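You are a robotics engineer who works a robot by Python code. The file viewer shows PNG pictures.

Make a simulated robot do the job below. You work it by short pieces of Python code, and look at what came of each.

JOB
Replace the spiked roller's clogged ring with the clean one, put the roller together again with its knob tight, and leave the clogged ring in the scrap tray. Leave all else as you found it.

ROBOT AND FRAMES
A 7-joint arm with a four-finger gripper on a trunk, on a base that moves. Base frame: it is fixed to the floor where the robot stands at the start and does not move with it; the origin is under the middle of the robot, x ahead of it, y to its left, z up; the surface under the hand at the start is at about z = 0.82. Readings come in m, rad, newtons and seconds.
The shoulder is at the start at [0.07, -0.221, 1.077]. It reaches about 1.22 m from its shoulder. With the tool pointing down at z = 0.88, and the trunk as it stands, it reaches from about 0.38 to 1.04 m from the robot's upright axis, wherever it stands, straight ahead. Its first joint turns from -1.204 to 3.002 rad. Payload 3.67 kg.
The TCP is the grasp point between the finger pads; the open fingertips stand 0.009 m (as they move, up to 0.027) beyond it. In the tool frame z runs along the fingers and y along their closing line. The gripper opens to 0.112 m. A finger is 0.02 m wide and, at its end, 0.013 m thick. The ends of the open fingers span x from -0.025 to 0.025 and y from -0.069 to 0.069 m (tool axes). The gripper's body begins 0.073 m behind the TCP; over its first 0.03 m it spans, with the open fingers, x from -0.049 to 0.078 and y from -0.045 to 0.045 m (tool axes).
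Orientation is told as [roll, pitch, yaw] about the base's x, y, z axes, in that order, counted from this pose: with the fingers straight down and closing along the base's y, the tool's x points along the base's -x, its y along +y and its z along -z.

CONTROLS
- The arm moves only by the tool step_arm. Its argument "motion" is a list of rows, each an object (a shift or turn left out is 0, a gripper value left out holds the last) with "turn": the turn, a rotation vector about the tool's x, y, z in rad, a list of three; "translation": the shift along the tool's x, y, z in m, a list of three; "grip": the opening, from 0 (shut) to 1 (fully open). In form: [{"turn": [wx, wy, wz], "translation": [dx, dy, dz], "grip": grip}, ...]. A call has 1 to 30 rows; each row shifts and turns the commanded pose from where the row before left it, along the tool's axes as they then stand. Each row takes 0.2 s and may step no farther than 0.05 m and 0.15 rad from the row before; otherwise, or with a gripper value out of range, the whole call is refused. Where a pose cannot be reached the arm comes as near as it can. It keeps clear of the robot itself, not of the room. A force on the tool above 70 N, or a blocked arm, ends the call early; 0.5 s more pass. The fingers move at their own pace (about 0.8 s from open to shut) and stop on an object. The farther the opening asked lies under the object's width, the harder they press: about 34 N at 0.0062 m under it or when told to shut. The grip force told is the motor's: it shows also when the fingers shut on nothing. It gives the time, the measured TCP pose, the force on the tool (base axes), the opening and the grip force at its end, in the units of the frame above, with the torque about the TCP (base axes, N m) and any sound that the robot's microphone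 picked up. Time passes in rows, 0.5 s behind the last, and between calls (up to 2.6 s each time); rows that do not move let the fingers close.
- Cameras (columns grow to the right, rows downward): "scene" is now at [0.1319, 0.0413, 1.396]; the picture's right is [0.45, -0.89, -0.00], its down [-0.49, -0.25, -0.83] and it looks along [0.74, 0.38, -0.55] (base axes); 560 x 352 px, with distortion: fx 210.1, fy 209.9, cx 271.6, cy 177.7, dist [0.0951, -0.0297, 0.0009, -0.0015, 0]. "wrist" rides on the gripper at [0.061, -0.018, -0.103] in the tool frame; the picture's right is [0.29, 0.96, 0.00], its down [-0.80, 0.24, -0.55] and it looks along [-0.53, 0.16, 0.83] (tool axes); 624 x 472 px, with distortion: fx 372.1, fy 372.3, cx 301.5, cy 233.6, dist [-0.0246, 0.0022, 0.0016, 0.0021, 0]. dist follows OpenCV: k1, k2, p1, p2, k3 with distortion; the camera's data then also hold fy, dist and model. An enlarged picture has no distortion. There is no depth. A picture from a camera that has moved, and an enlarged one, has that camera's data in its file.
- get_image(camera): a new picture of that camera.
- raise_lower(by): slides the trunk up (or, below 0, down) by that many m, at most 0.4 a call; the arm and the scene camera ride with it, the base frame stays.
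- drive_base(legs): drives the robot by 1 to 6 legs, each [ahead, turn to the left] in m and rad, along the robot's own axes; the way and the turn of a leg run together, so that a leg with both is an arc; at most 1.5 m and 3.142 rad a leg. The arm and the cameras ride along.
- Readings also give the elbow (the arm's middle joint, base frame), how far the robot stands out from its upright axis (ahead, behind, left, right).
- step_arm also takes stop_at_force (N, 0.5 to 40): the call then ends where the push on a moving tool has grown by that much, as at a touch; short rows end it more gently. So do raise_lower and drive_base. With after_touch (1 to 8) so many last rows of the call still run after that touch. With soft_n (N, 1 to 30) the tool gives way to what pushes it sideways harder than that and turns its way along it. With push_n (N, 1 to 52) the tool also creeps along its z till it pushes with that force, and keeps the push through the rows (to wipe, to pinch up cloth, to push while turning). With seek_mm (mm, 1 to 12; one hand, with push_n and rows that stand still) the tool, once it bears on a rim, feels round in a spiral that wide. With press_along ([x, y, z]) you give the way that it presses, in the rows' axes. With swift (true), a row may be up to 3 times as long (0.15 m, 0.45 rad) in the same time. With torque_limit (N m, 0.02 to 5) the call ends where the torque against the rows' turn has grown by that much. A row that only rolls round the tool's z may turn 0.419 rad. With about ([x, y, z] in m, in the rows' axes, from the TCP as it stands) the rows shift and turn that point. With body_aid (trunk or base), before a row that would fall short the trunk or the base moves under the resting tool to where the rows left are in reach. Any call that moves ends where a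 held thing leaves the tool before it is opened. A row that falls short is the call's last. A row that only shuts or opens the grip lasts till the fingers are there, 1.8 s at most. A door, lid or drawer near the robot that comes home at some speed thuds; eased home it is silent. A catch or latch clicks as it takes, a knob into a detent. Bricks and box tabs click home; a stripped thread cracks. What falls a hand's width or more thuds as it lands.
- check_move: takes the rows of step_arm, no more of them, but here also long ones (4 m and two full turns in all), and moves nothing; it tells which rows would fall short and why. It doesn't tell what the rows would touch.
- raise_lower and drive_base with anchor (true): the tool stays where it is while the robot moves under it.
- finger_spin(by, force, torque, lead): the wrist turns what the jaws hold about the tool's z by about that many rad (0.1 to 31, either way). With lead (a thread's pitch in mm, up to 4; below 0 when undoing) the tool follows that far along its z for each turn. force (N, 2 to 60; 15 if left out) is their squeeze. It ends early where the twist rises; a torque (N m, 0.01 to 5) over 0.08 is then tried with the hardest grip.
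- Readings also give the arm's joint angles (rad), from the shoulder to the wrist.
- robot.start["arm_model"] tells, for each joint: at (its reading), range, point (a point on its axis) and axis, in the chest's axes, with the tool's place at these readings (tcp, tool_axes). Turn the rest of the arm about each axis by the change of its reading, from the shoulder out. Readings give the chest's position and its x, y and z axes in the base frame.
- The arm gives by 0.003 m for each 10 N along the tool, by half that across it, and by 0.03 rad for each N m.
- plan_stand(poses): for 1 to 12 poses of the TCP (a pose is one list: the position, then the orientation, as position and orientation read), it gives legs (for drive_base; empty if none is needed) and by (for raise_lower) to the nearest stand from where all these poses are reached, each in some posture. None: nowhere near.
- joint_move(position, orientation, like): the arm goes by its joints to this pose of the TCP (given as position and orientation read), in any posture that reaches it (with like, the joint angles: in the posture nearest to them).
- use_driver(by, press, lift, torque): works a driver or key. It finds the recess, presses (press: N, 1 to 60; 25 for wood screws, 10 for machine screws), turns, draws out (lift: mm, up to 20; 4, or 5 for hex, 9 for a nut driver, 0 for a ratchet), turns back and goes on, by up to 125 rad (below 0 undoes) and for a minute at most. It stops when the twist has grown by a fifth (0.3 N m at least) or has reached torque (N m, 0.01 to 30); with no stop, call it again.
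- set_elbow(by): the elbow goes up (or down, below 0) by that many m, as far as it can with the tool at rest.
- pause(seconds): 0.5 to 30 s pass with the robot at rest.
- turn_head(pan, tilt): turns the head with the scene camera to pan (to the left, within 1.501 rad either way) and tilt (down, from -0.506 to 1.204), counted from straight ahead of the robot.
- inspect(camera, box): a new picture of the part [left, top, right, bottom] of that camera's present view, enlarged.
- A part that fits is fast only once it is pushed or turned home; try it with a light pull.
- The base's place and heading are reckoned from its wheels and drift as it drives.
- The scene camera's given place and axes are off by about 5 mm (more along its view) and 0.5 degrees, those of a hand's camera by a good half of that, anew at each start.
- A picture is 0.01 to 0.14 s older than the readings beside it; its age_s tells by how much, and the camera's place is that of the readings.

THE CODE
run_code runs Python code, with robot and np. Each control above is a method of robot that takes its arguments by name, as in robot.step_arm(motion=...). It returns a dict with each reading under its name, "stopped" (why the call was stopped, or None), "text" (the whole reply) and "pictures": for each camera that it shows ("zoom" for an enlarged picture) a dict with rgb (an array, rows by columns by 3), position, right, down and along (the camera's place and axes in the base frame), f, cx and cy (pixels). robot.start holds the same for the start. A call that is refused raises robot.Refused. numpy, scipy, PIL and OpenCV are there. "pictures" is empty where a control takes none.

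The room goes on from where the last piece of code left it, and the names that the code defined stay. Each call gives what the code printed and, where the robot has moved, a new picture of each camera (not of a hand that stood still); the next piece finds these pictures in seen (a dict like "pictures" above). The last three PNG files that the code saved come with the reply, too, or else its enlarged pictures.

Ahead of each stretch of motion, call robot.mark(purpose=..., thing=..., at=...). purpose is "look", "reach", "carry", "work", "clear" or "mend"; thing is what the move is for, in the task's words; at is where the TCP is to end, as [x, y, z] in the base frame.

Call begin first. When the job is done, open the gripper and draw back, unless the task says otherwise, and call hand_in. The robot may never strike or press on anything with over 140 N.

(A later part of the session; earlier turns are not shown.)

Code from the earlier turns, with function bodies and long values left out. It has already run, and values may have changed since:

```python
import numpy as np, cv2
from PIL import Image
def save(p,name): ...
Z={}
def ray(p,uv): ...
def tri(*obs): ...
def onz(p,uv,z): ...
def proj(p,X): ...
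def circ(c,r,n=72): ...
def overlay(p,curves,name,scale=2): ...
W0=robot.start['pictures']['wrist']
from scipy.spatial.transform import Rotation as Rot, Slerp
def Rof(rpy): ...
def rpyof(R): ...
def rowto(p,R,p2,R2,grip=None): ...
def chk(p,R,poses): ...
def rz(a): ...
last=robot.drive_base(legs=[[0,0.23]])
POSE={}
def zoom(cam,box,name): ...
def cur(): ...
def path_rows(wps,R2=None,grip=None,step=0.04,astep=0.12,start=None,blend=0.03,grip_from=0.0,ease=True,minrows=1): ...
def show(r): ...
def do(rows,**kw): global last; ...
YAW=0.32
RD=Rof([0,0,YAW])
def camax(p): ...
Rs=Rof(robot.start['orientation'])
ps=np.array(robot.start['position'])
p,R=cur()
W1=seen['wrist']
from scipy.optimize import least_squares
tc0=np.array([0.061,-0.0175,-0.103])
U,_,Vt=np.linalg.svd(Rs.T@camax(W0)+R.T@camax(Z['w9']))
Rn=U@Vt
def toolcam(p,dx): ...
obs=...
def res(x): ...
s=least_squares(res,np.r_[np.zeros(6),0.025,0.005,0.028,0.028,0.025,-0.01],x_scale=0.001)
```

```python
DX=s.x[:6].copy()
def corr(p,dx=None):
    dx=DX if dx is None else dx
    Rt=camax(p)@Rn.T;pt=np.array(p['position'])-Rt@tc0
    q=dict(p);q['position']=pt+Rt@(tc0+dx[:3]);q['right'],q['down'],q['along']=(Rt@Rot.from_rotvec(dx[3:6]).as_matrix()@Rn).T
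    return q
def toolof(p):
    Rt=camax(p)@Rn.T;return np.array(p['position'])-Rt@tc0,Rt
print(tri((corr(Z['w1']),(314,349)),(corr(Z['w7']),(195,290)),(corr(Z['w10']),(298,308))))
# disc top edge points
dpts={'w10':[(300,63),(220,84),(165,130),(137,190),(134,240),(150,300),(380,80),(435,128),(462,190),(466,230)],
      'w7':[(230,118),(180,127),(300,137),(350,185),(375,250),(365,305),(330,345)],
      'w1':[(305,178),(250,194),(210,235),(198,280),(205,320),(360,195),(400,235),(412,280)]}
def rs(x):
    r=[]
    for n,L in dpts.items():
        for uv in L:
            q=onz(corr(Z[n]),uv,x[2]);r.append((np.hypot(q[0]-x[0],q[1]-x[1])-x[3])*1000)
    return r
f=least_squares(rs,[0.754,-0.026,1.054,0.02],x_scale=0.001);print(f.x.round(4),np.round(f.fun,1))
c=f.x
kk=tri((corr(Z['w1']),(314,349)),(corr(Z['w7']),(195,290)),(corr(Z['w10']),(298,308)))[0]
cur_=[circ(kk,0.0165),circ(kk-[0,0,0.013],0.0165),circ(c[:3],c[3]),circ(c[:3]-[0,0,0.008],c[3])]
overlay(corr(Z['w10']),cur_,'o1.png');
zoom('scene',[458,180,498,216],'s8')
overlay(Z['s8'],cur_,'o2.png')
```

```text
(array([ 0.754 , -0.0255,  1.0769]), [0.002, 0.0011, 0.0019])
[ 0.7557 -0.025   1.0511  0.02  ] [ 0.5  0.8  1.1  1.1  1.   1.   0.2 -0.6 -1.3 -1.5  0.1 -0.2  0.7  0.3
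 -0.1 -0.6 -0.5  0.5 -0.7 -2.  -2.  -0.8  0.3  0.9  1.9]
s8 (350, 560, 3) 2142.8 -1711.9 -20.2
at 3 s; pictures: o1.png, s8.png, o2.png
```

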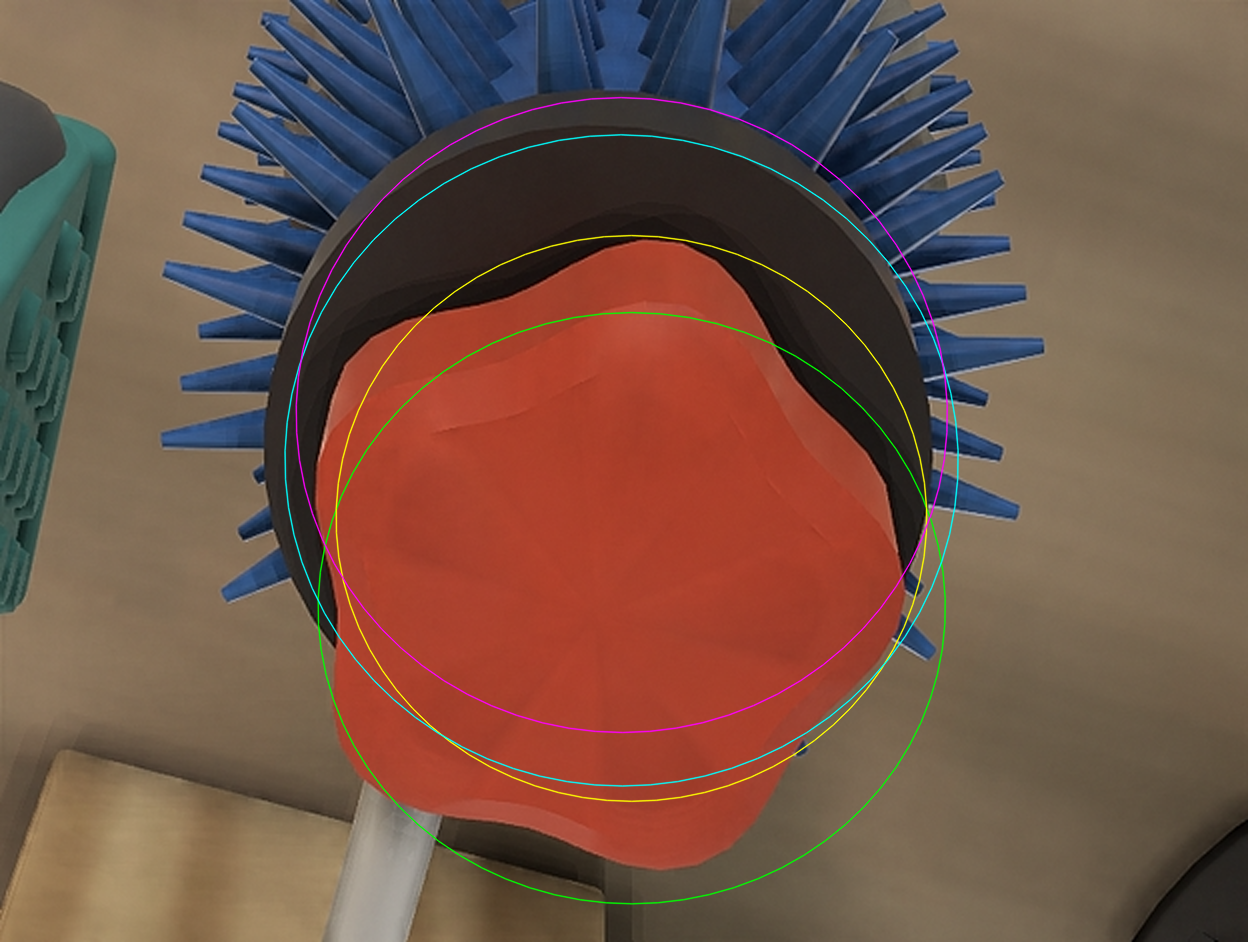

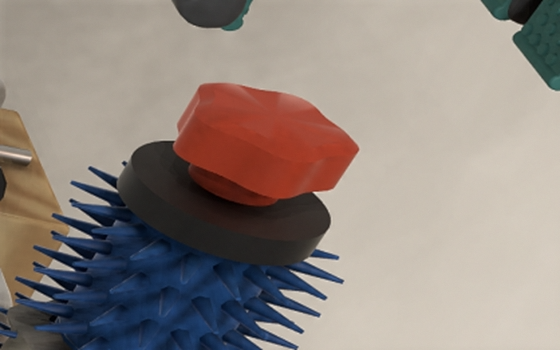

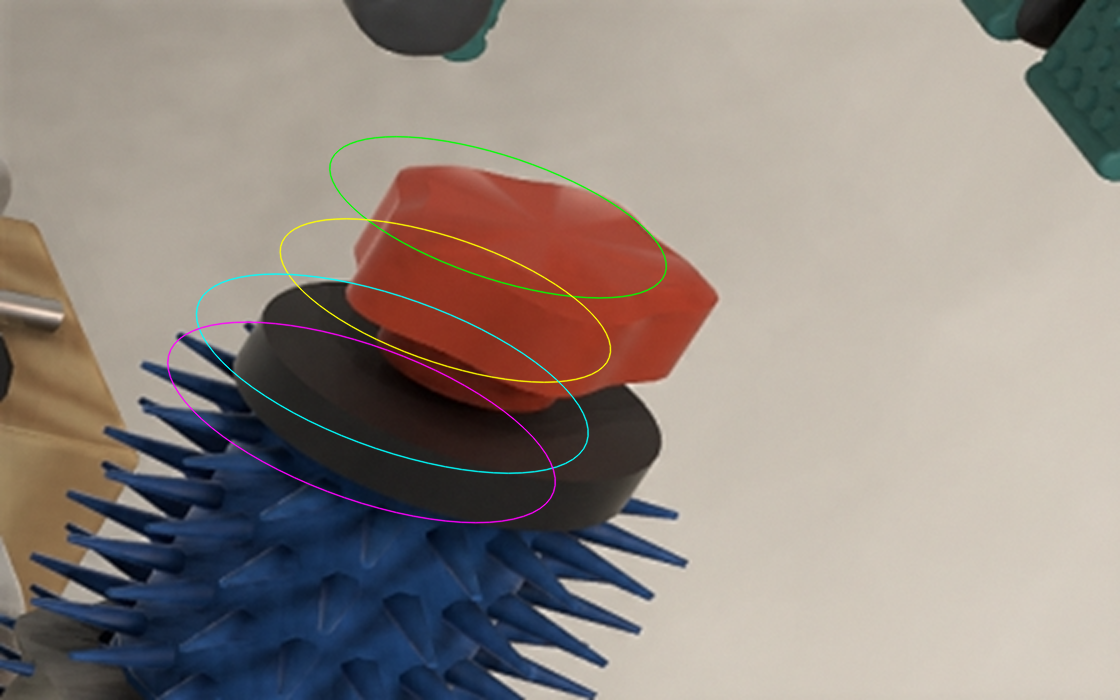

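```python
print(tri((corr(Z['w7']),(195,290)),(corr(Z['w10']),(298,308))))
pt,Rt=toolof(Z['w10']);print(pt,rpyof(Rt),last['position'],last['orientation'])
zoom('scene',[455,150,535,200],'s9')
pads=[]
for sy in (-1,1):
    for a,b in ((0.0236,0.0052),(-0.0236,-0.0052)):
        L=[[a,sy*0.0276,0.0259],[b,sy*0.0276,0.0259],[b,sy*0.0294,-0.0175],[a,sy*0.0294,-0.0175],[a,sy*0.0276,0.0259]]
        pads.append(np.array([pt+Rt@np.array(x) for x in L]))
overlay(Z['s9'],pads+[circ([0.7555,-0.0245,1.073],0.0165)],'o1.png')
```

```text
(array([ 0.7561, -0.0263,  1.0717]), [0.0004, 0.0004])
[ 0.7513325  -0.02762592  1.13810375] [ 0.00319686 -0.0008807   0.31309139] [0.7513, -0.0279, 1.1382] [0.005, 0.0, 0.312]
s9 (350, 560, 3) 1543.2 -1267.0 194.6
at 3 s; pictures: s9.png, o1.png
```

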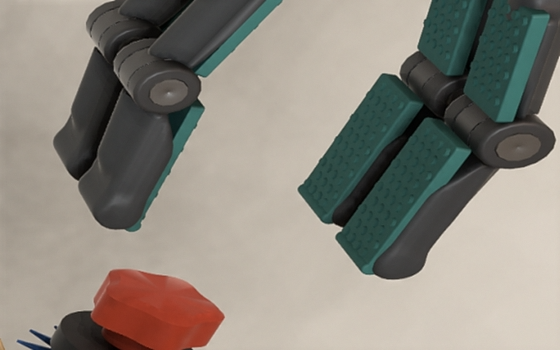

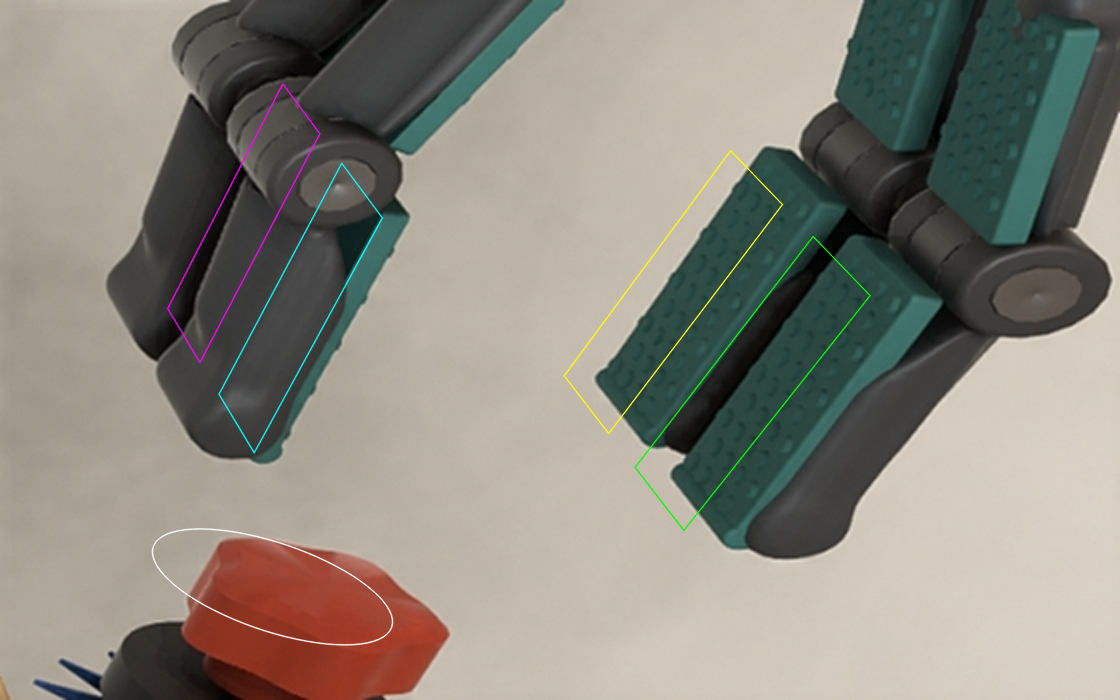

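```python
print(onz(corr(Z['w10']),(298,308),1.073))
do(path_rows([[0.7553,-0.0266,1.084]],RD,grip=0.42,step=0.02))
zoom('wrist',[215,130,395,290],'w13')
zoom('scene',[445,165,515,220],'s10')
pt,Rt=toolof(Z['w13']);print(pt,rpyof(Rt))
```

```text
[ 0.75609077 -0.02634183  1.073     ]
t 4.8 pos [0.7558, -0.025, 1.0798] ori [-0.004, -0.002, 0.322] F [0.2, 1.0, 0.0] M [-0.03, 0.02, -0.02] open 0.0468 gf 0.0 stopped None
    joint angles: [2.702, 0.206, 0.243, 1.752, -0.342, -1.019, 0.232]
    joints allow a turn about the tool's z of: [2.094, -3.84]
w13 (471, 624, 3) 1091.7 302.2 305.5
s10 (350, 560, 3) 1397.5 -1030.4 81.8
[ 0.75538562 -0.02614151  1.08151081] [-0.00398155 -0.00297224  0.32100624]
at 5 s; pictures: scene, wrist, w13.png, s10.png
```

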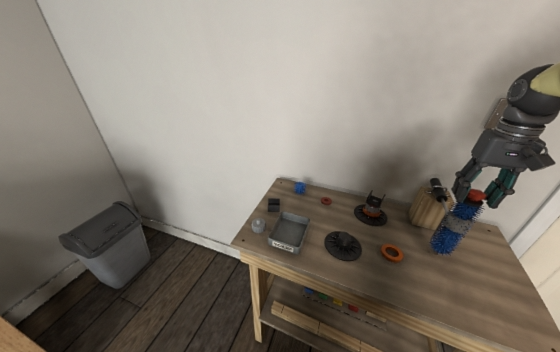

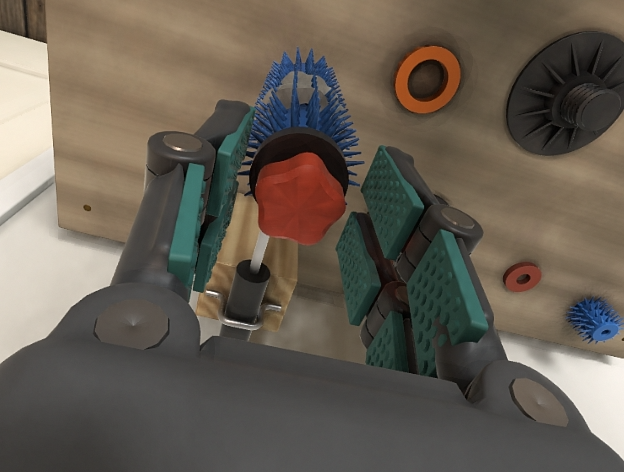

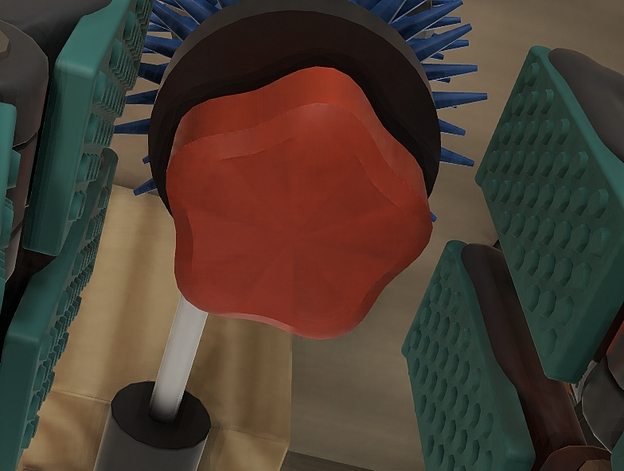

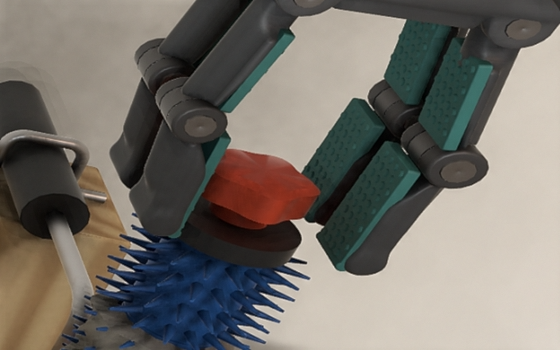

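```python
r=robot.get_image(camera='wrist');print(r.keys(),r['text'])
print(toolof(r['pictures']['wrist'])[0],toolof(seen['wrist'])[0])
print(tri((corr(Z['w7']),(195,290)),(corr(Z['w10']),(298,308)),(corr(Z['w13']),(297,229))))
print(tri((corr(Z['w10']),(298,308)),(corr(Z['w13']),(297,229))))
pt,Rt=toolof(Z['w13'])
for z in (1.071,1.073,1.075):
    q=onz(corr(Z['w13']),(297,229),z);print(q,Rt.T@(q-pt))
def padcurves(pt,Rt,h,zt=0.0265):
    pads=[]
    for sy in (-1,1):
        for a,b in ((0.0236,0.0052),(-0.0236,-0.0052)):
            L=[[a,sy*h,zt],[b,sy*h,zt],[b,sy*(h+0.0018),zt-0.0434],[a,sy*(h+0.0018),zt-0.0434],[a,sy*h,zt]]
            pads.append(np.array([pt+Rt@np.array(x) for x in L]))
    return pads
overlay(corr(Z['w13']),padcurves(pt,Rt,0.0232)+[circ([0.7558,-0.0263,1.073],0.0165),circ([0.7558,-0.0263,1.050],0.02)],'o1.png')
overlay(Z['s10'],padcurves(pt,Rt,0.0245)+[circ([0.7558,-0.0263,1.073],0.0165),circ([0.7558,-0.0263,1.050],0.02)],'o2.png')
```

```text
dict_keys(['stopped', 'text', 'taken', 'pictures']) taken
[ 0.75538562 -0.02614151  1.08151081] [ 0.75538562 -0.02614151  1.08151081]
(array([ 0.756 , -0.0263,  1.0715]), [0.0003, 0.0006, 0.0004])
(array([ 0.7588, -0.0243,  1.0649]), [0.0002, 0.0002])
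[ 0.75576564 -0.02616838  1.071     ] [-0.00032127 -0.00010372  0.01051234]
[ 0.75481589 -0.02682169  1.073     ] [ 0.00078021 -0.00043192  0.00851031]
[ 0.75386615 -0.027475    1.075     ] [ 0.00188168 -0.00076011  0.00650828]
at 5 s; pictures: o1.png, o2.png
```

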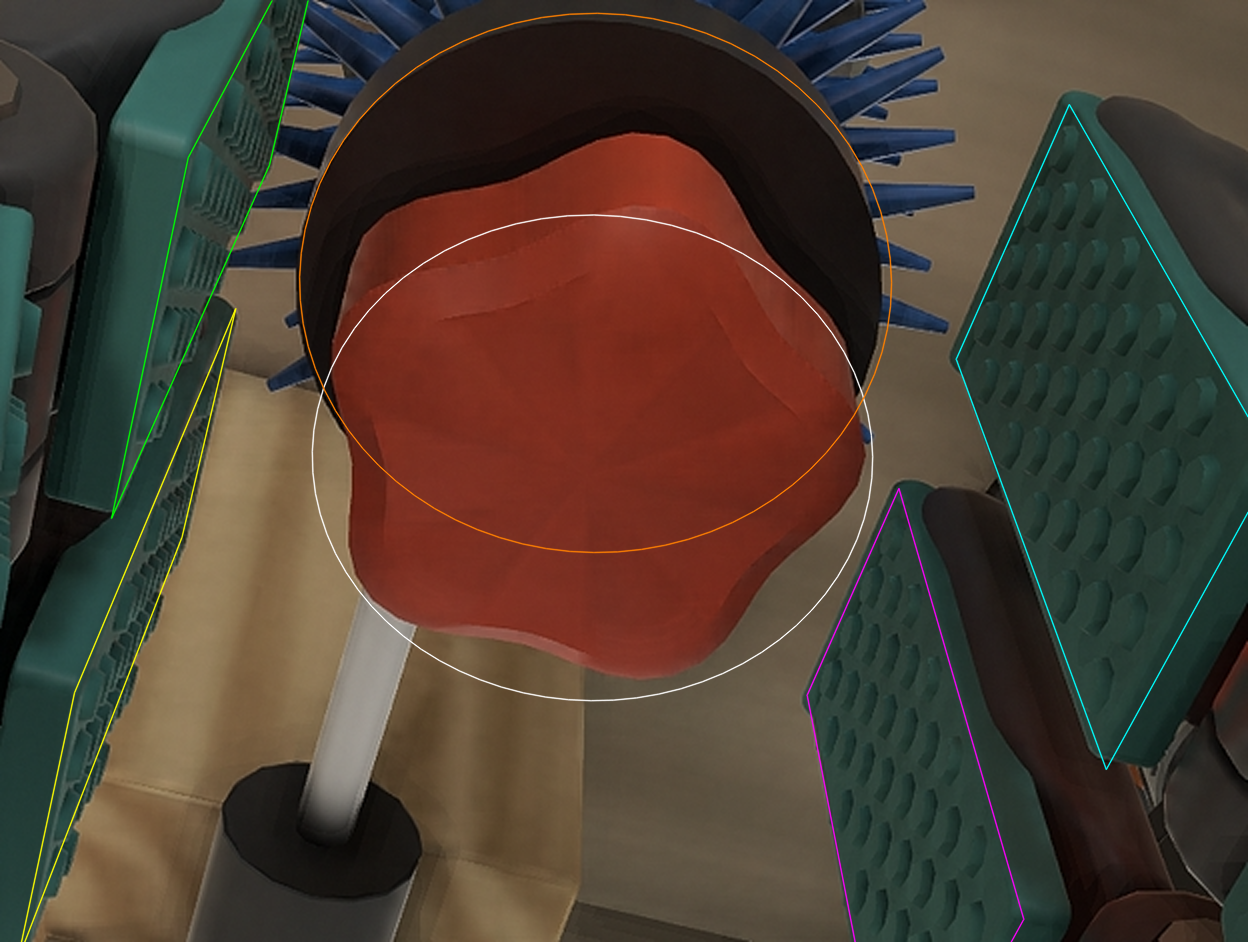

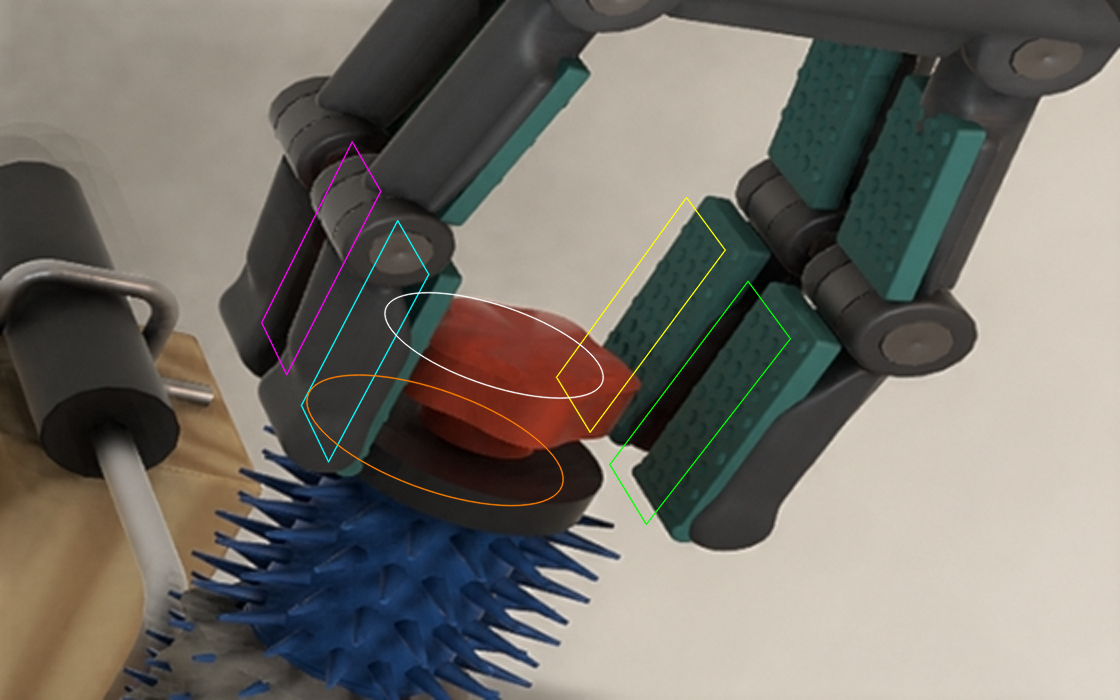

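```python
robot.mark(purpose='work',thing="roller's knob",at=[0.7555,-0.026,1.088])
last=robot.finger_spin(by=-31,force=20,torque=1.2,lead=-1.25);print(last['text'])
zoom('wrist',[215,130,395,290],'w14')
zoom('scene',[445,160,525,220],'s11')
```

```text
time: 75.9
position: [0.7552, -0.0268, 1.0876]
orientation: [0.0, 0.01, -2.443]
force: [-0.4, 0.2, -0.5]
mean force: [0.13, -0.45, 0.25]
moment: [0.0, 0.0, 0.01]
opening: 0.0439
grip_force: 0.0
joint angles: [2.503, 0.585, 0.717, 1.751, -0.859, -1.283, -2.883]
elbow: [0.4586, -0.3957, 1.4155]
trunk travel left (down, up): [-0.524, 0.316]
robot x, y, heading: [-0.0025, -0.0014, 0.227]
stands out: [0.798, 0.28, 0.3, 0.587]
chest position: [0.0001, 0.0003, 1.0767]
chest axes: [[0.9735, 0.2286, -0.0002], [-0.2286, 0.9735, 0.0004], [0.0003, -0.0004, 1.0]]
head pan, tilt: [0.471, 0.586]
fingers rolled: -19.199
strokes: 7
w14 (471, 624, 3) 1091.7 302.2 305.5
s11 (350, 560, 3) 1282.1 -949.6 103.9
at 76 s; pictures: scene, wrist, w14.png, s11.png
```

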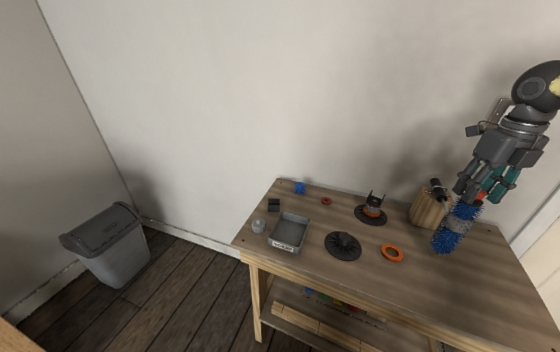

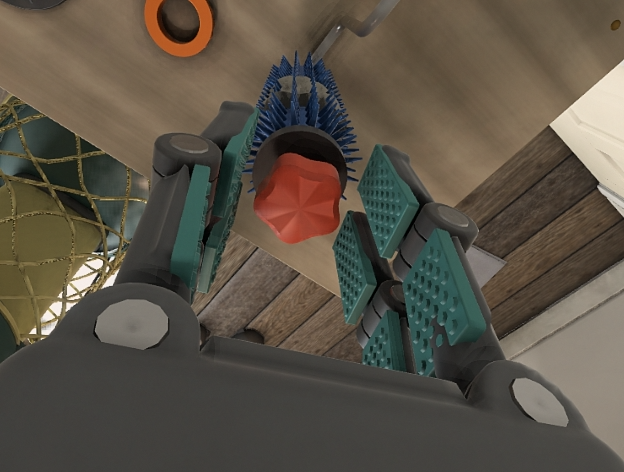

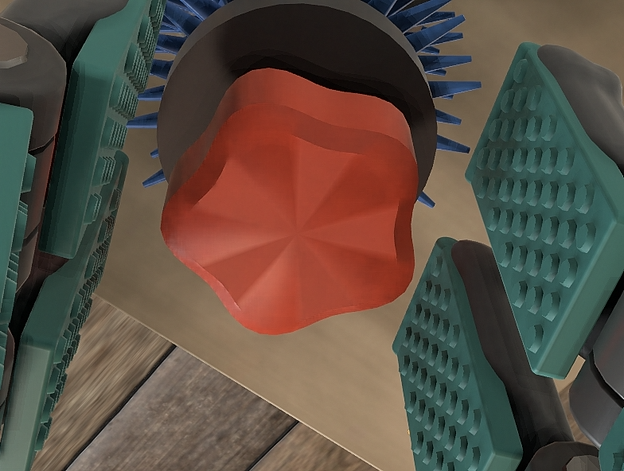

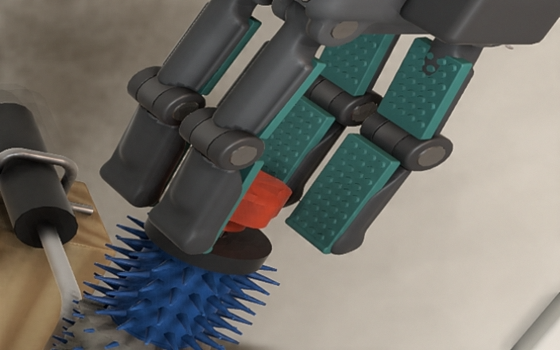

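```python
print(last['stopped'], last.keys())
zoom('wrist',[240,110,365,210],'w15')
pt,Rt=toolof(Z['w14']);print(pt,rpyof(Rt))
for z in (1.075,1.078,1.080,1.082):
    q=onz(corr(Z['w14']),(297,237),z);print(q,Rt.T@(q-pt))
zoom('scene',[455,180,505,215],'s12')
zoom('wrist',[220,0,420,150],'w16')
```

```text
None dict_keys(['stopped', 'text', 'time', 'position', 'orientation', 'force', 'mean force', 'moment', 'opening', 'grip_force', 'joint angles', 'elbow', 'trunk travel left (down, up)', 'robot x, y, heading', 'stands out', 'chest position', 'chest axes', 'head pan, tilt', 'fingers rolled', 'strokes', 'pictures'])
w15 (471, 624, 3) 1742.6 307.9 581.6
[ 0.75326117 -0.02458591  1.08780832] [ 1.65623058e-03  8.55362006e-03 -2.44624269e+00]
[ 0.75170681 -0.02668998  1.075     ] [-0.00265108  0.00059886  0.01278741]
[ 0.75264773 -0.02524946  1.078     ] [-0.00098007  0.00010046  0.00980069]
[ 0.75327501 -0.02428911  1.08      ] [ 0.00013394 -0.00023181  0.00780954]
[ 0.75390229 -0.02332877  1.082     ] [ 0.00124794 -0.00056408  0.00581838]
s12 (350, 560, 3) 2198.3 -1782.2 -20.7
w16 (471, 624, 3) 1144.1 255.7 728.6
at 76 s; pictures: w15.png, s12.png, w16.png
```

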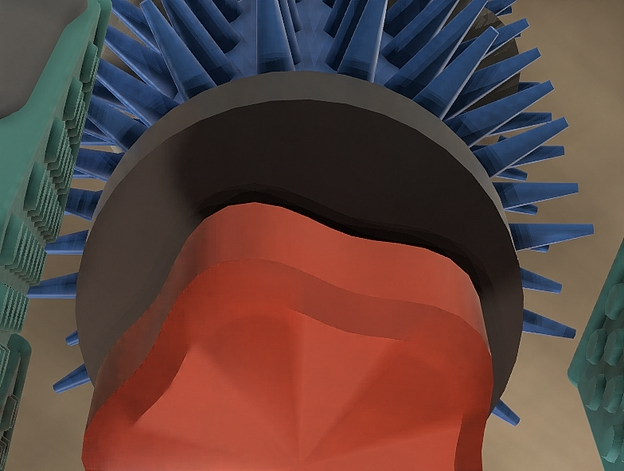

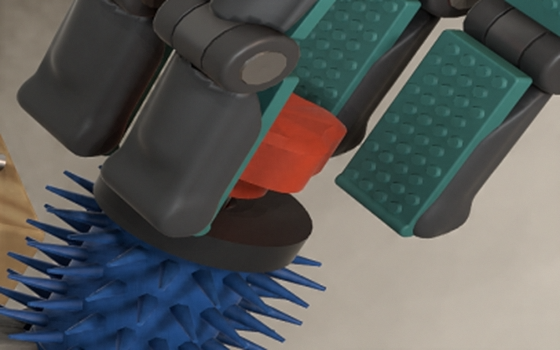

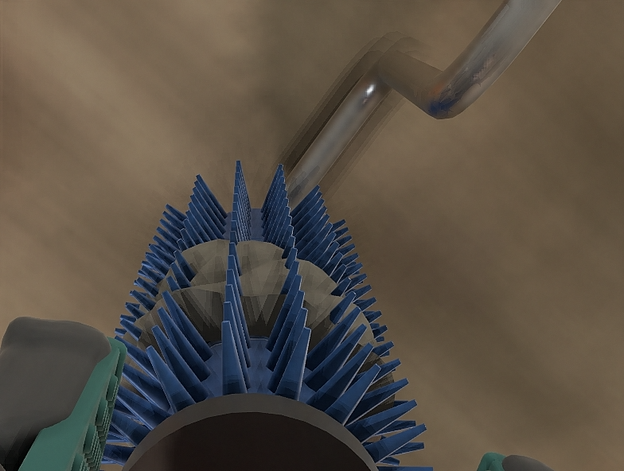

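```python
def redmask(p):
    a=np.asarray(p['rgb']).astype(float);return ((a[...,0]>1.8*a[...,1])&(a[...,0]>70)&(a[...,0]>1.9*a[...,2])).astype(np.uint8)
def contour(p):
    m=redmask(p);m=cv2.morphologyEx(m,cv2.MORPH_OPEN,np.ones((3,3)))
    cs,_=cv2.findContours(m,cv2.RETR_EXTERNAL,cv2.CHAIN_APPROX_NONE);return max(cs,key=cv2.contourArea)[:,0,:].astype(float)
def projN(p,X):
    d=np.asarray(X)-np.array(p['position']);c=d@camax(p)
    return np.c_[p['cx']+p['f']*c[:,0]/c[:,2],p['cy']+p['f']*c[:,1]/c[:,2]]
def knob_res(q,C,cx,cy,cz,ph,a,b,h):
    # distance of silhouette points to the prism, in the tool frame (min over height)
    o=np.array(q['position']);D=np.c_[(C[:,0]-q['cx'])/q['f'],(C[:,1]-q['cy'])/q['f'],np.ones(len(C))]@camax(q).T
    best=None
    for z in np.linspace(cz+0.0015,cz+h,8):
        P=o+D*((z-o[2])/D[:,2])[:,None];dx_,dy_=P[:,0]-cx,P[:,1]-cy
        e=np.hypot(dx_,dy_)-(a+b*np.cos(5*(np.arctan2(dy_,dx_)-ph)))
        best=e if best is None else np.minimum(best,e)
    return best*1000
out={}
for n in ('w10','w13','w14'):
    C=contour(Z[n])[::6];q=toolcam(Z[n],DX);bestf=None
    for ph in np.linspace(0,1.256,5):
        f=least_squares(lambda x:knob_res(q,C,*x[:4],0.0145,x[4],x[5]),[0,0,0.06 if n=='w10' else 0.01,ph,0.0014,0.011],x_scale=[.001,.001,.001,.1,.001,.001],loss='soft_l1',f_scale=0.2)
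        if bestf is None or f.cost<bestf.cost:bestf=f
    pt,Rt=toolof(Z[n]);print(n,bestf.x.round(4),np.std(bestf.fun).round(2),(pt+Rt@bestf.x[:3]).round(4))
```

```text
w10 [-0.0013 -0.0016  0.0565  0.6136 -0.0013  0.0121] 0.06 [ 0.753  -0.0285  1.0816]
w13 [ 0.0025 -0.0015  0.0038  1.2543  0.0013  0.0117] 0.19 [ 0.7535 -0.0284  1.0777]
w14 [ 0.0003 -0.0002  0.0081 -0.0093 -0.0013  0.013 ] 0.47 [ 0.7535 -0.0242  1.0797]
at 76 s; pictures: none, as the robot has not moved
```

```python
def redmask(p):
    a=np.asarray(p['rgb']).astype(float);return ((a[...,0]>1.65*a[...,1])&(a[...,0]>60)&(a[...,0]>1.75*a[...,2])).astype(np.uint8)
def fitknob(n,z0=0.01,a=0.0140,h=0.012):
    C=contour(Z[n])[::6];q=toolcam(Z[n],DX);bestf=None
    for ph in np.linspace(0,1.256,5):
        f=least_squares(lambda x:knob_res(q,C,*x[:4],a,0.00125,h),[0,0,z0,ph],x_scale=[.001,.001,.001,.1],loss='soft_l1',f_scale=0.2)
        if bestf is None or f.cost<bestf.cost:bestf=f
    pt,Rt=toolof(Z[n]);print(n,bestf.x.round(4),np.std(bestf.fun).round(2),(pt+Rt@bestf.x[:3]).round(4));return bestf.x
for a in (0.0145,0.015,0.0153):
    for n in ('w10','w13','w14'): fitknob(n,0.06 if n=='w10' else 0.01,a)
ims=[]
for n in ('w13','w14'):
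    im=np.asarray(Z[n]['rgb']).astype(np.uint8).copy();cv2.polylines(im,[contour(Z[n]).astype(np.int32)],True,(0,255,0),1);ims.append(im)
Image.fromarray(np.hstack(ims)).save('o1.png')
```

```text
w10 [-1.1000e-03 -1.6000e-03  5.5900e-02  1.2428e+00] 0.06 [ 0.7528 -0.0286  1.0822]
w13 [ 0.0025 -0.0015  0.0036  0.0004] 0.09 [ 0.7535 -0.0283  1.0779]
w14 [ 0.0014 -0.0007  0.0064  0.6238] 0.14 [ 0.754  -0.0231  1.0814]
w10 [-3.1000e-03 -1.1000e-03  6.1100e-02  1.2429e+00] 0.07 [ 0.7546 -0.0275  1.077 ]
w13 [ 0.0007 -0.001   0.007   0.0005] 0.1 [ 0.7551 -0.0273  1.0745]
w14 [-4.000e-04 -1.000e-04  9.900e-03  6.234e-01] 0.17 [ 0.7529 -0.0247  1.0779]
w10 [-0.0042 -0.0007  0.0641 -0.0136] 0.08 [ 0.7556 -0.0268  1.074 ]
w13 [-0.0004 -0.0006  0.0091  0.0006] 0.11 [ 0.756  -0.0266  1.0724]
w14 [-1.5000e-03  2.0000e-04  1.2000e-02  1.8797e+00] 0.18 [ 0.7523 -0.0257  1.0758]
at 76 s; pictures: o1.png
```

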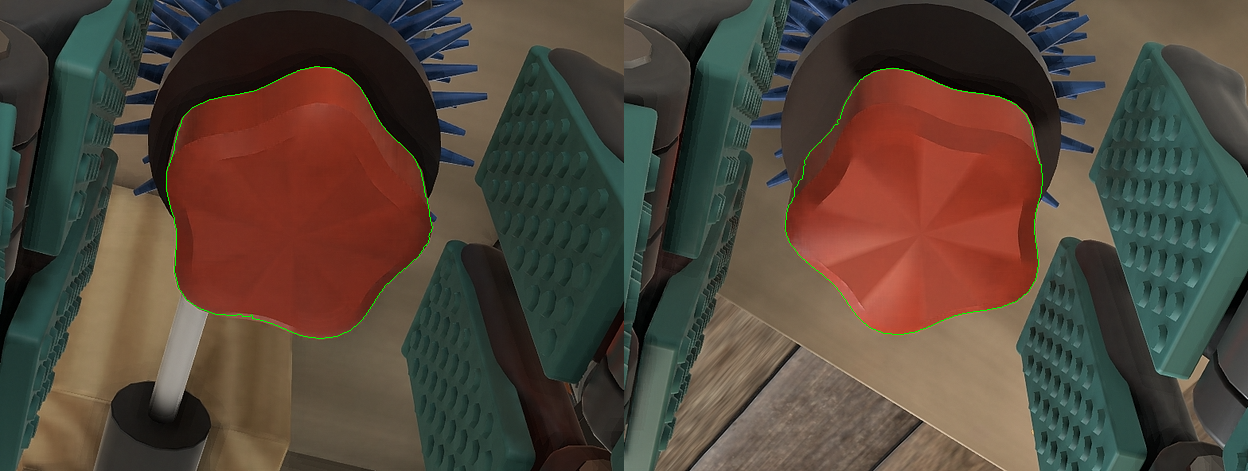

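```python
last=robot.finger_spin(by=-31,force=20,torque=1.2,lead=-1.25);print(last['text'])
zoom('wrist',[215,130,395,290],'w17')
zoom('scene',[445,160,525,220],'s13')
fitknob('w17',a=0.0155)
```

```text
time: 102.7
position: [0.7546, -0.026, 1.0935]
orientation: [-0.005, 0.001, -2.609]
force: [0.0, 0.1, -0.3]
moment: [-0.03, -0.02, 0.01]
opening: 0.0298
grip_force: 33.6
joint angles: [2.529, 0.562, 0.682, 1.744, -0.819, -1.276, -2.745]
elbow: [0.4554, -0.3845, 1.4299]
trunk travel left (down, up): [-0.525, 0.315]
robot x, y, heading: [-0.0025, -0.0014, 0.227]
stands out: [0.806, 0.28, 0.3, 0.577]
chest position: [0.0001, 0.0003, 1.0767]
chest axes: [[0.9735, 0.2286, -0.0002], [-0.2286, 0.9735, 0.0004], [0.0003, -0.0004, 1.0]]
head pan, tilt: [0.471, 0.586]
fingers rolled: -6.109
strokes: 3
stopped: it has come off its thread and is still held
w17 (471, 624, 3) 1091.7 302.2 305.5
s13 (350, 560, 3) 1282.1 -949.6 103.9
w17 [-1.8000e-03  6.0000e-04  1.4900e-02  1.8449e+00] 0.62 [ 0.7523 -0.0258  1.0786]
at 103 s; pictures: scene, wrist, w17.png, s13.png
```

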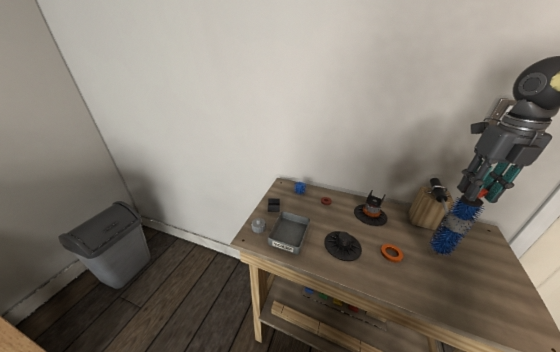

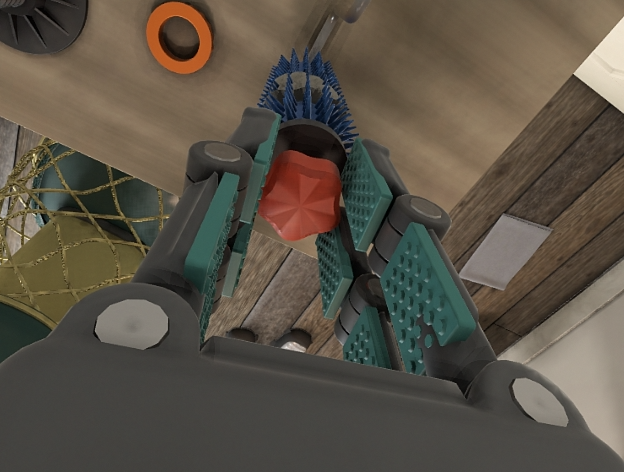

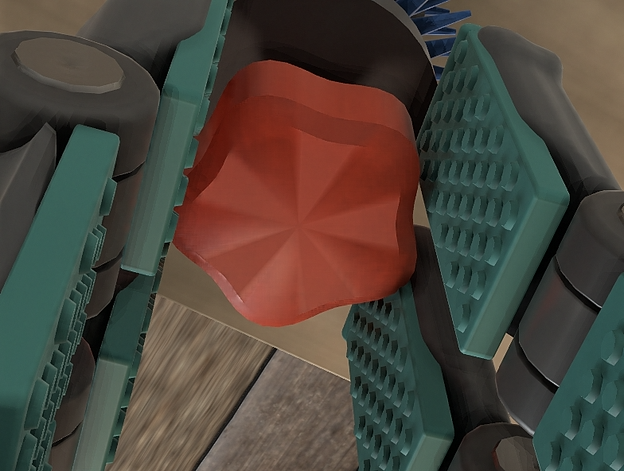

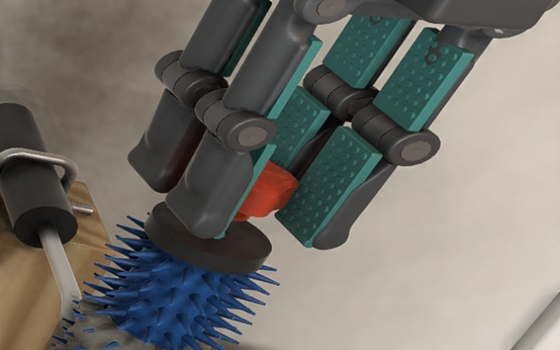

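```python
KNOB_OFF=dict(pos=last['position'],ori=last['orientation'])
robot.mark(purpose='carry',thing="roller's knob",at=[0.62,-0.15,0.858])
do([{'translation':[0,0,-d]} for d in (0.005,0.012,0.02,0.013)])
zoom('wrist',[230,90,380,250],'w18')
zoom('scene',[450,150,530,220],'s14')
print(toolof(Z['w18'])[0],rpyof(toolof(Z['w18'])[1]))
```

```text
t 103.9 pos [0.7531, -0.0271, 1.1439] ori [-0.005, 0.0, -2.609] F [-0.3, 0.3, -1.1] M [0.0, -0.01, -0.01] open 0.0298 gf 33.5 stopped None
    joint angles: [2.567, 0.552, 0.703, 1.691, -0.777, -1.353, -2.773]
    joints allow a turn about the tool's z of: [4.189, -0.349]
w18 (471, 624, 3) 1088.8 302.1 423.0
s14 (350, 560, 3) 1100.4 -799.1 139.2
[ 0.7527859  -0.02511763  1.14441542] [-3.62183622e-03  3.95680136e-04 -2.61104583e+00]
at 104 s; pictures: scene, wrist, w18.png, s14.png
```

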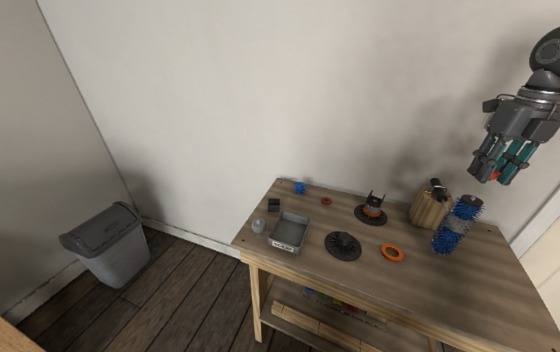

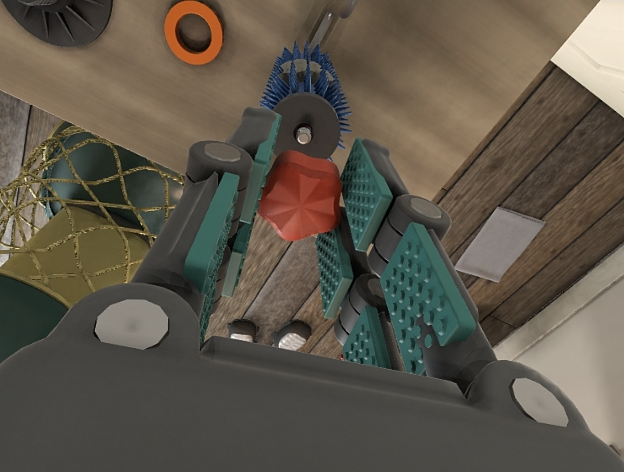

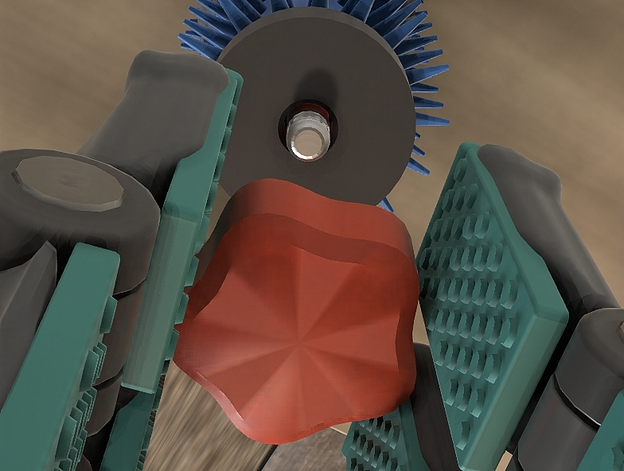

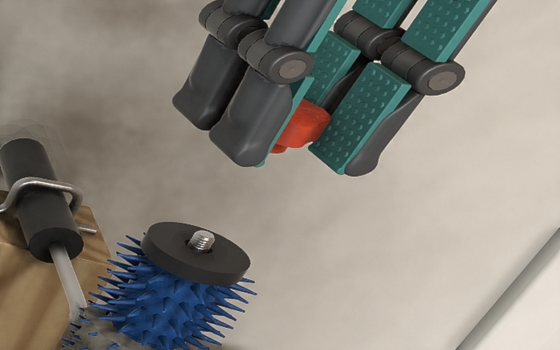

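```python
zoom('wrist',[265,88,345,160],'w19')
zoom('scene',[456,188,492,212],'s15')
zoom('scene',[475,160,515,192],'s16')
```

```text
w19 (471, 624, 3) 2409.2 290.0 948.3
s15 (350, 560, 3) 3203.1 -2644.0 -145.7
s16 (350, 560, 3) 2427.3 -2152.4 194.9
at 104 s; pictures: w19.png, s15.png, s16.png
```

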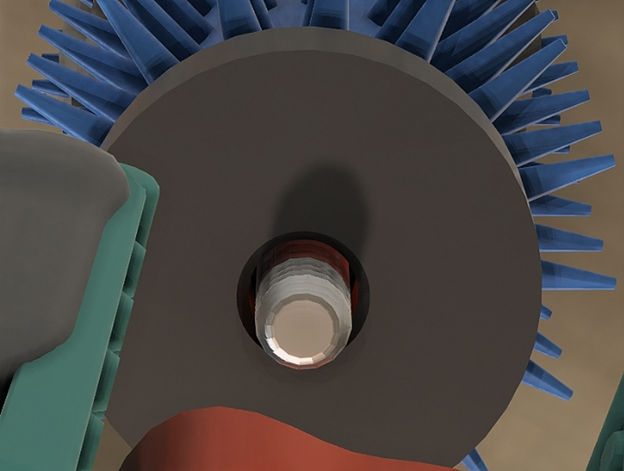

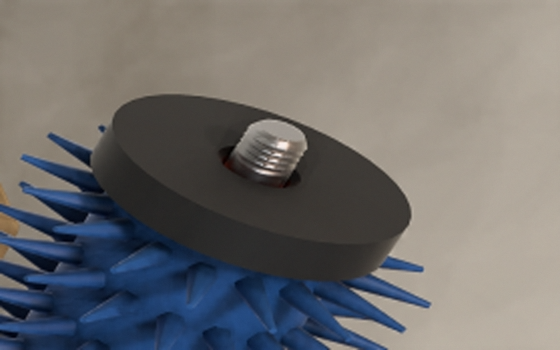

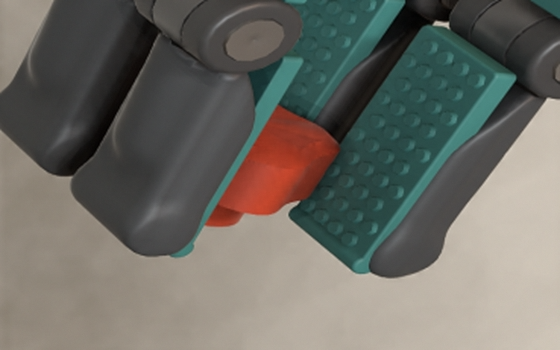

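```python
dpts={'w10':[(300,63),(220,84),(165,130),(137,190),(134,240),(150,300),(380,80),(435,128),(462,190),(466,230)],
 'w7':[(230,118),(180,127),(300,137),(350,185),(375,250),(365,305),(330,345)],
 'w15':[(305,99),(230,111),(160,148),(105,205),(78,280),(80,340),(390,116),(460,165),(505,225),(523,300),(515,360)],
 'w19':[(300,50),(225,62),(160,97),(120,137),(400,68),(470,115),(520,180),(542,270),(530,355),(490,425),(115,430)],
 'w13':[(295,11),(230,25),(175,68),(150,125),(153,180),(360,27),(415,72),(440,130),(437,175)]}
def rs(x,fixr=None):
    r=[]
    for n,L in dpts.items():
        for uv in L:
            q=onz(corr(Z[n]),uv,x[2]);r.append((np.hypot(q[0]-x[0],q[1]-x[1])-x[3])*1000)
    return r
f=least_squares(rs,[0.754,-0.026,1.054,0.02],x_scale=0.001);print(f.x.round(4),np.round(f.fun,1))
def fitcirc(q,L,r,z0,x0=None):
    def rr(x):
        return [(np.linalg.norm(onz(q,uv,x[2])[:2]-x[:2])-r)*1000 for uv in L]
    c0=np.mean([onz(q,uv,z0) for uv in L],axis=0) if x0 is None else x0
    f=least_squares(rr,[c0[0],c0[1],z0],x_scale=0.001);return f.x.round(4),np.std(f.fun).round(2)
for n,L in dpts.items(): print(n,fitcirc(corr(Z[n]),L,0.02,1.05,[0.754,-0.026]))
for z in (1.056,1.058,1.06): print('tip',onz(corr(Z['w19']),(304,328),z))
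```

```text
[ 0.7541 -0.0261  1.0536  0.0195] [-0.3  0.1  0.7  1.1  1.2  1.6 -0.5 -1.  -1.4 -1.4 -0.4 -1.2  0.9  1.2
  1.4  1.2  1.2  0.8  1.1  1.3  1.6  1.5  1.2  0.2 -0.7 -1.2 -1.8 -2.1
 -0.9 -0.6 -0.5 -0.4 -0.8 -0.8 -0.5 -0.4 -0.1 -0.   0.9 -0.1  0.4  0.9
  1.2  1.4 -1.  -1.6 -1.7 -1.7]
w10 (array([ 0.7564, -0.026 ,  1.0493]), np.float64(0.16))
w7 (array([ 0.7593, -0.0262,  1.0425]), np.float64(0.22))
w15 (array([ 0.7518, -0.0267,  1.0476]), np.float64(0.09))
w19 (array([ 0.7522, -0.0277,  1.0487]), np.float64(0.11))
w13 (array([ 0.757 , -0.026 ,  1.0487]), np.float64(0.07))
tip [ 0.75206636 -0.02784851  1.056     ]
tip [ 0.75253622 -0.02732665  1.058     ]
tip [ 0.75300608 -0.02680479  1.06      ]
at 104 s; pictures: none, as the robot has not moved
```

```python
def yaw_rows(wps,yaw0,yaw1,grip=None,step=0.04,astep=0.14,start=None,blend=0.04,grip_from=0.0,yaw_span=(0,1),ease=True):
    p,R=start if start is not None else CMD
    pts=[np.array(p,float)]+[np.array(w,float) for w in wps]
    dense=[pts[0]]
    for i in range(1,len(pts)-1):
        a,b,c=pts[i-1],pts[i],pts[i+1]
        d=min(blend,0.5*np.linalg.norm(b-a),0.5*np.linalg.norm(c-b))
        s_=b+(a-b)/np.linalg.norm(a-b)*d;e=b+(c-b)/np.linalg.norm(c-b)*d
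        for t in np.linspace(0,1,12): dense.append((1-t)**2*s_+2*t*(1-t)*b+t*t*e)
    dense.append(pts[-1]);dense=np.array(dense)
    s_=np.r_[0,np.cumsum(np.linalg.norm(np.diff(dense,axis=0),axis=1)+1e-9)];L=s_[-1]
    n=max(1,int(np.ceil(max(L/step,abs(yaw1-yaw0)/astep/(yaw_span[1]-yaw_span[0])))))
    w=np.ones(n)
    if ease and n>=3: w=np.r_[0.5,np.ones(n-1),0.65,0.3]
    u=np.cumsum(w)/w.sum()
    tilt=Rot.from_matrix(Rof([0,0,yaw0]).T@R).as_rotvec()
    rows=[];pp,RR=pts[0],R
    for t in u:
        t=min(t,1.0);ty=np.clip((t-yaw_span[0])/(yaw_span[1]-yaw_span[0]),0,1)
        q=np.array([np.interp(t*L,s_,dense[:,j]) for j in range(3)])
        Rq=Rof([0,0,yaw0+(yaw1-yaw0)*ty])@Rot.from_rotvec(tilt*(1-t)).as_matrix()
        rows.append(rowto(pp,RR,q,Rq,grip if (grip is not None and t>=grip_from) else None));pp,RR=q,Rq
    return rows
def advance(pR,rows):
    p,R=pR;p=np.array(p,float)
    for r in rows:
        p=p+R@np.array(r.get('translation',[0,0,0]),float);R=R@Rot.from_rotvec(r.get('turn',[0,0,0])).as_matrix()
    return p,R
def do(rows,**kw):
    global last,CMD
    last=robot.step_arm(motion=rows,**kw);show(last)
    if last['stopped'] is None and not any(k in kw for k in('push_n','soft_n')):
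        CMD=advance(CMD,rows);print('   cmd',CMD[0].round(4),rpyof(CMD[1]).round(3))
    else: CMD=cur()
    return last
a=toolof(Z['w18']);b=cur()
CMD=((a[0]+b[0])/2,Rof([-0.004,0,-2.61]))
KP=np.array([0.705,-0.175])
robot.mark(purpose='carry',thing="roller's knob",at=[*KP,0.857])
rows=yaw_rows([[*KP,1.135],[*KP,0.878]],-2.61+2*np.pi,YAW,blend=0.07)
print(len(rows),robot.check_move(motion=rows)['text'])
do(rows)
zoom('scene',[470,235,560,310],'s17')
```

```text
26 every row is in reach
t 109.6 pos [0.7069, -0.1753, 0.8794] ori [-0.001, 0.001, 0.323] F [0.4, -0.3, -1.2] M [0.01, -0.02, 0.02] open 0.0298 gf 34.1 stopped None
    joint angles: [2.587, 0.148, -0.127, 2.033, -0.115, -0.543, -0.18]
    joints allow a turn about the tool's z of: [2.094, -3.665]
   cmd [ 0.705 -0.175  0.878] [0.   0.   0.32]
s17 (350, 560, 3) 1041.5 -816.6 -263.7
at 110 s; pictures: scene, wrist, s17.png
```

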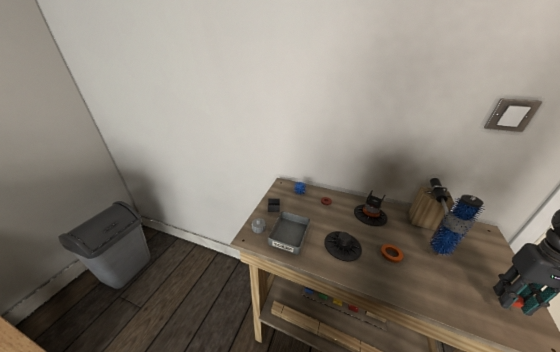

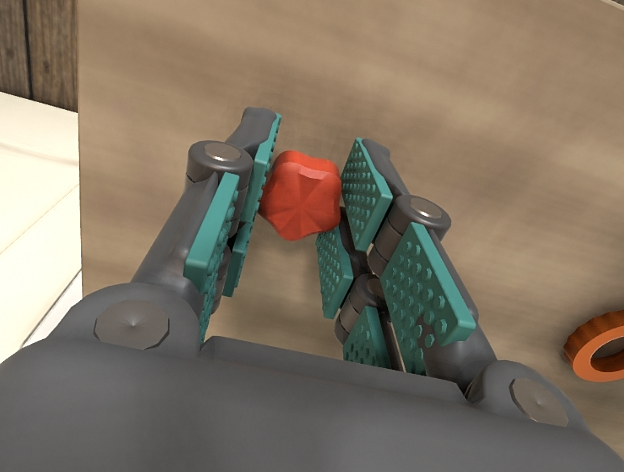

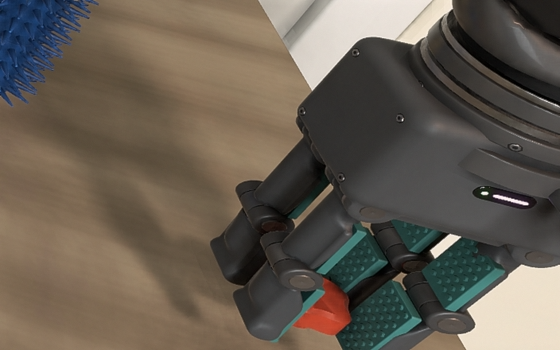

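```python
print(toolof(seen['wrist'])[0])
do([{'translation':[0,0,0.005]}]*3+[{'translation':[0,0,0.002]}]*9,stop_at_force=3)
zoom('wrist',[215,130,395,290],'w20')
zoom('scene',[490,275,550,325],'s18')
print(toolof(Z['w20'])[0],rpyof(toolof(Z['w20'])[1]))
```

```text
[ 0.70644896 -0.17503614  0.87968621]
t 112.5 pos [0.7067, -0.1756, 0.8494] ori [-0.001, 0.001, 0.323] F [-1.0, -0.6, 1.4] M [-0.02, 0.0, -0.01] open 0.0298 gf 33.9 stopped stopped in row 12: the force on the tool changed by as much as was asked; the commanded pose now lies on the row's line, as far along as the tool got
    joint angles: [2.534, 0.152, -0.126, 2.035, -0.117, -0.489, -0.18]
    joints allow a turn about the tool's z of: [2.443, -3.665]
    stopped in row 12: the force on the tool changed by as much as was asked; the commanded pose now lies on the row's line, as far along as the tool got
w20 (471, 624, 3) 1091.7 302.2 305.5
s18 (350, 560, 3) 1563.9 -1450.1 -673.7
[ 0.70736128 -0.1763979   0.8484521 ] [-0.00092403  0.00388639  0.32230946]
at 113 s; pictures: scene, wrist, w20.png, s18.png
```

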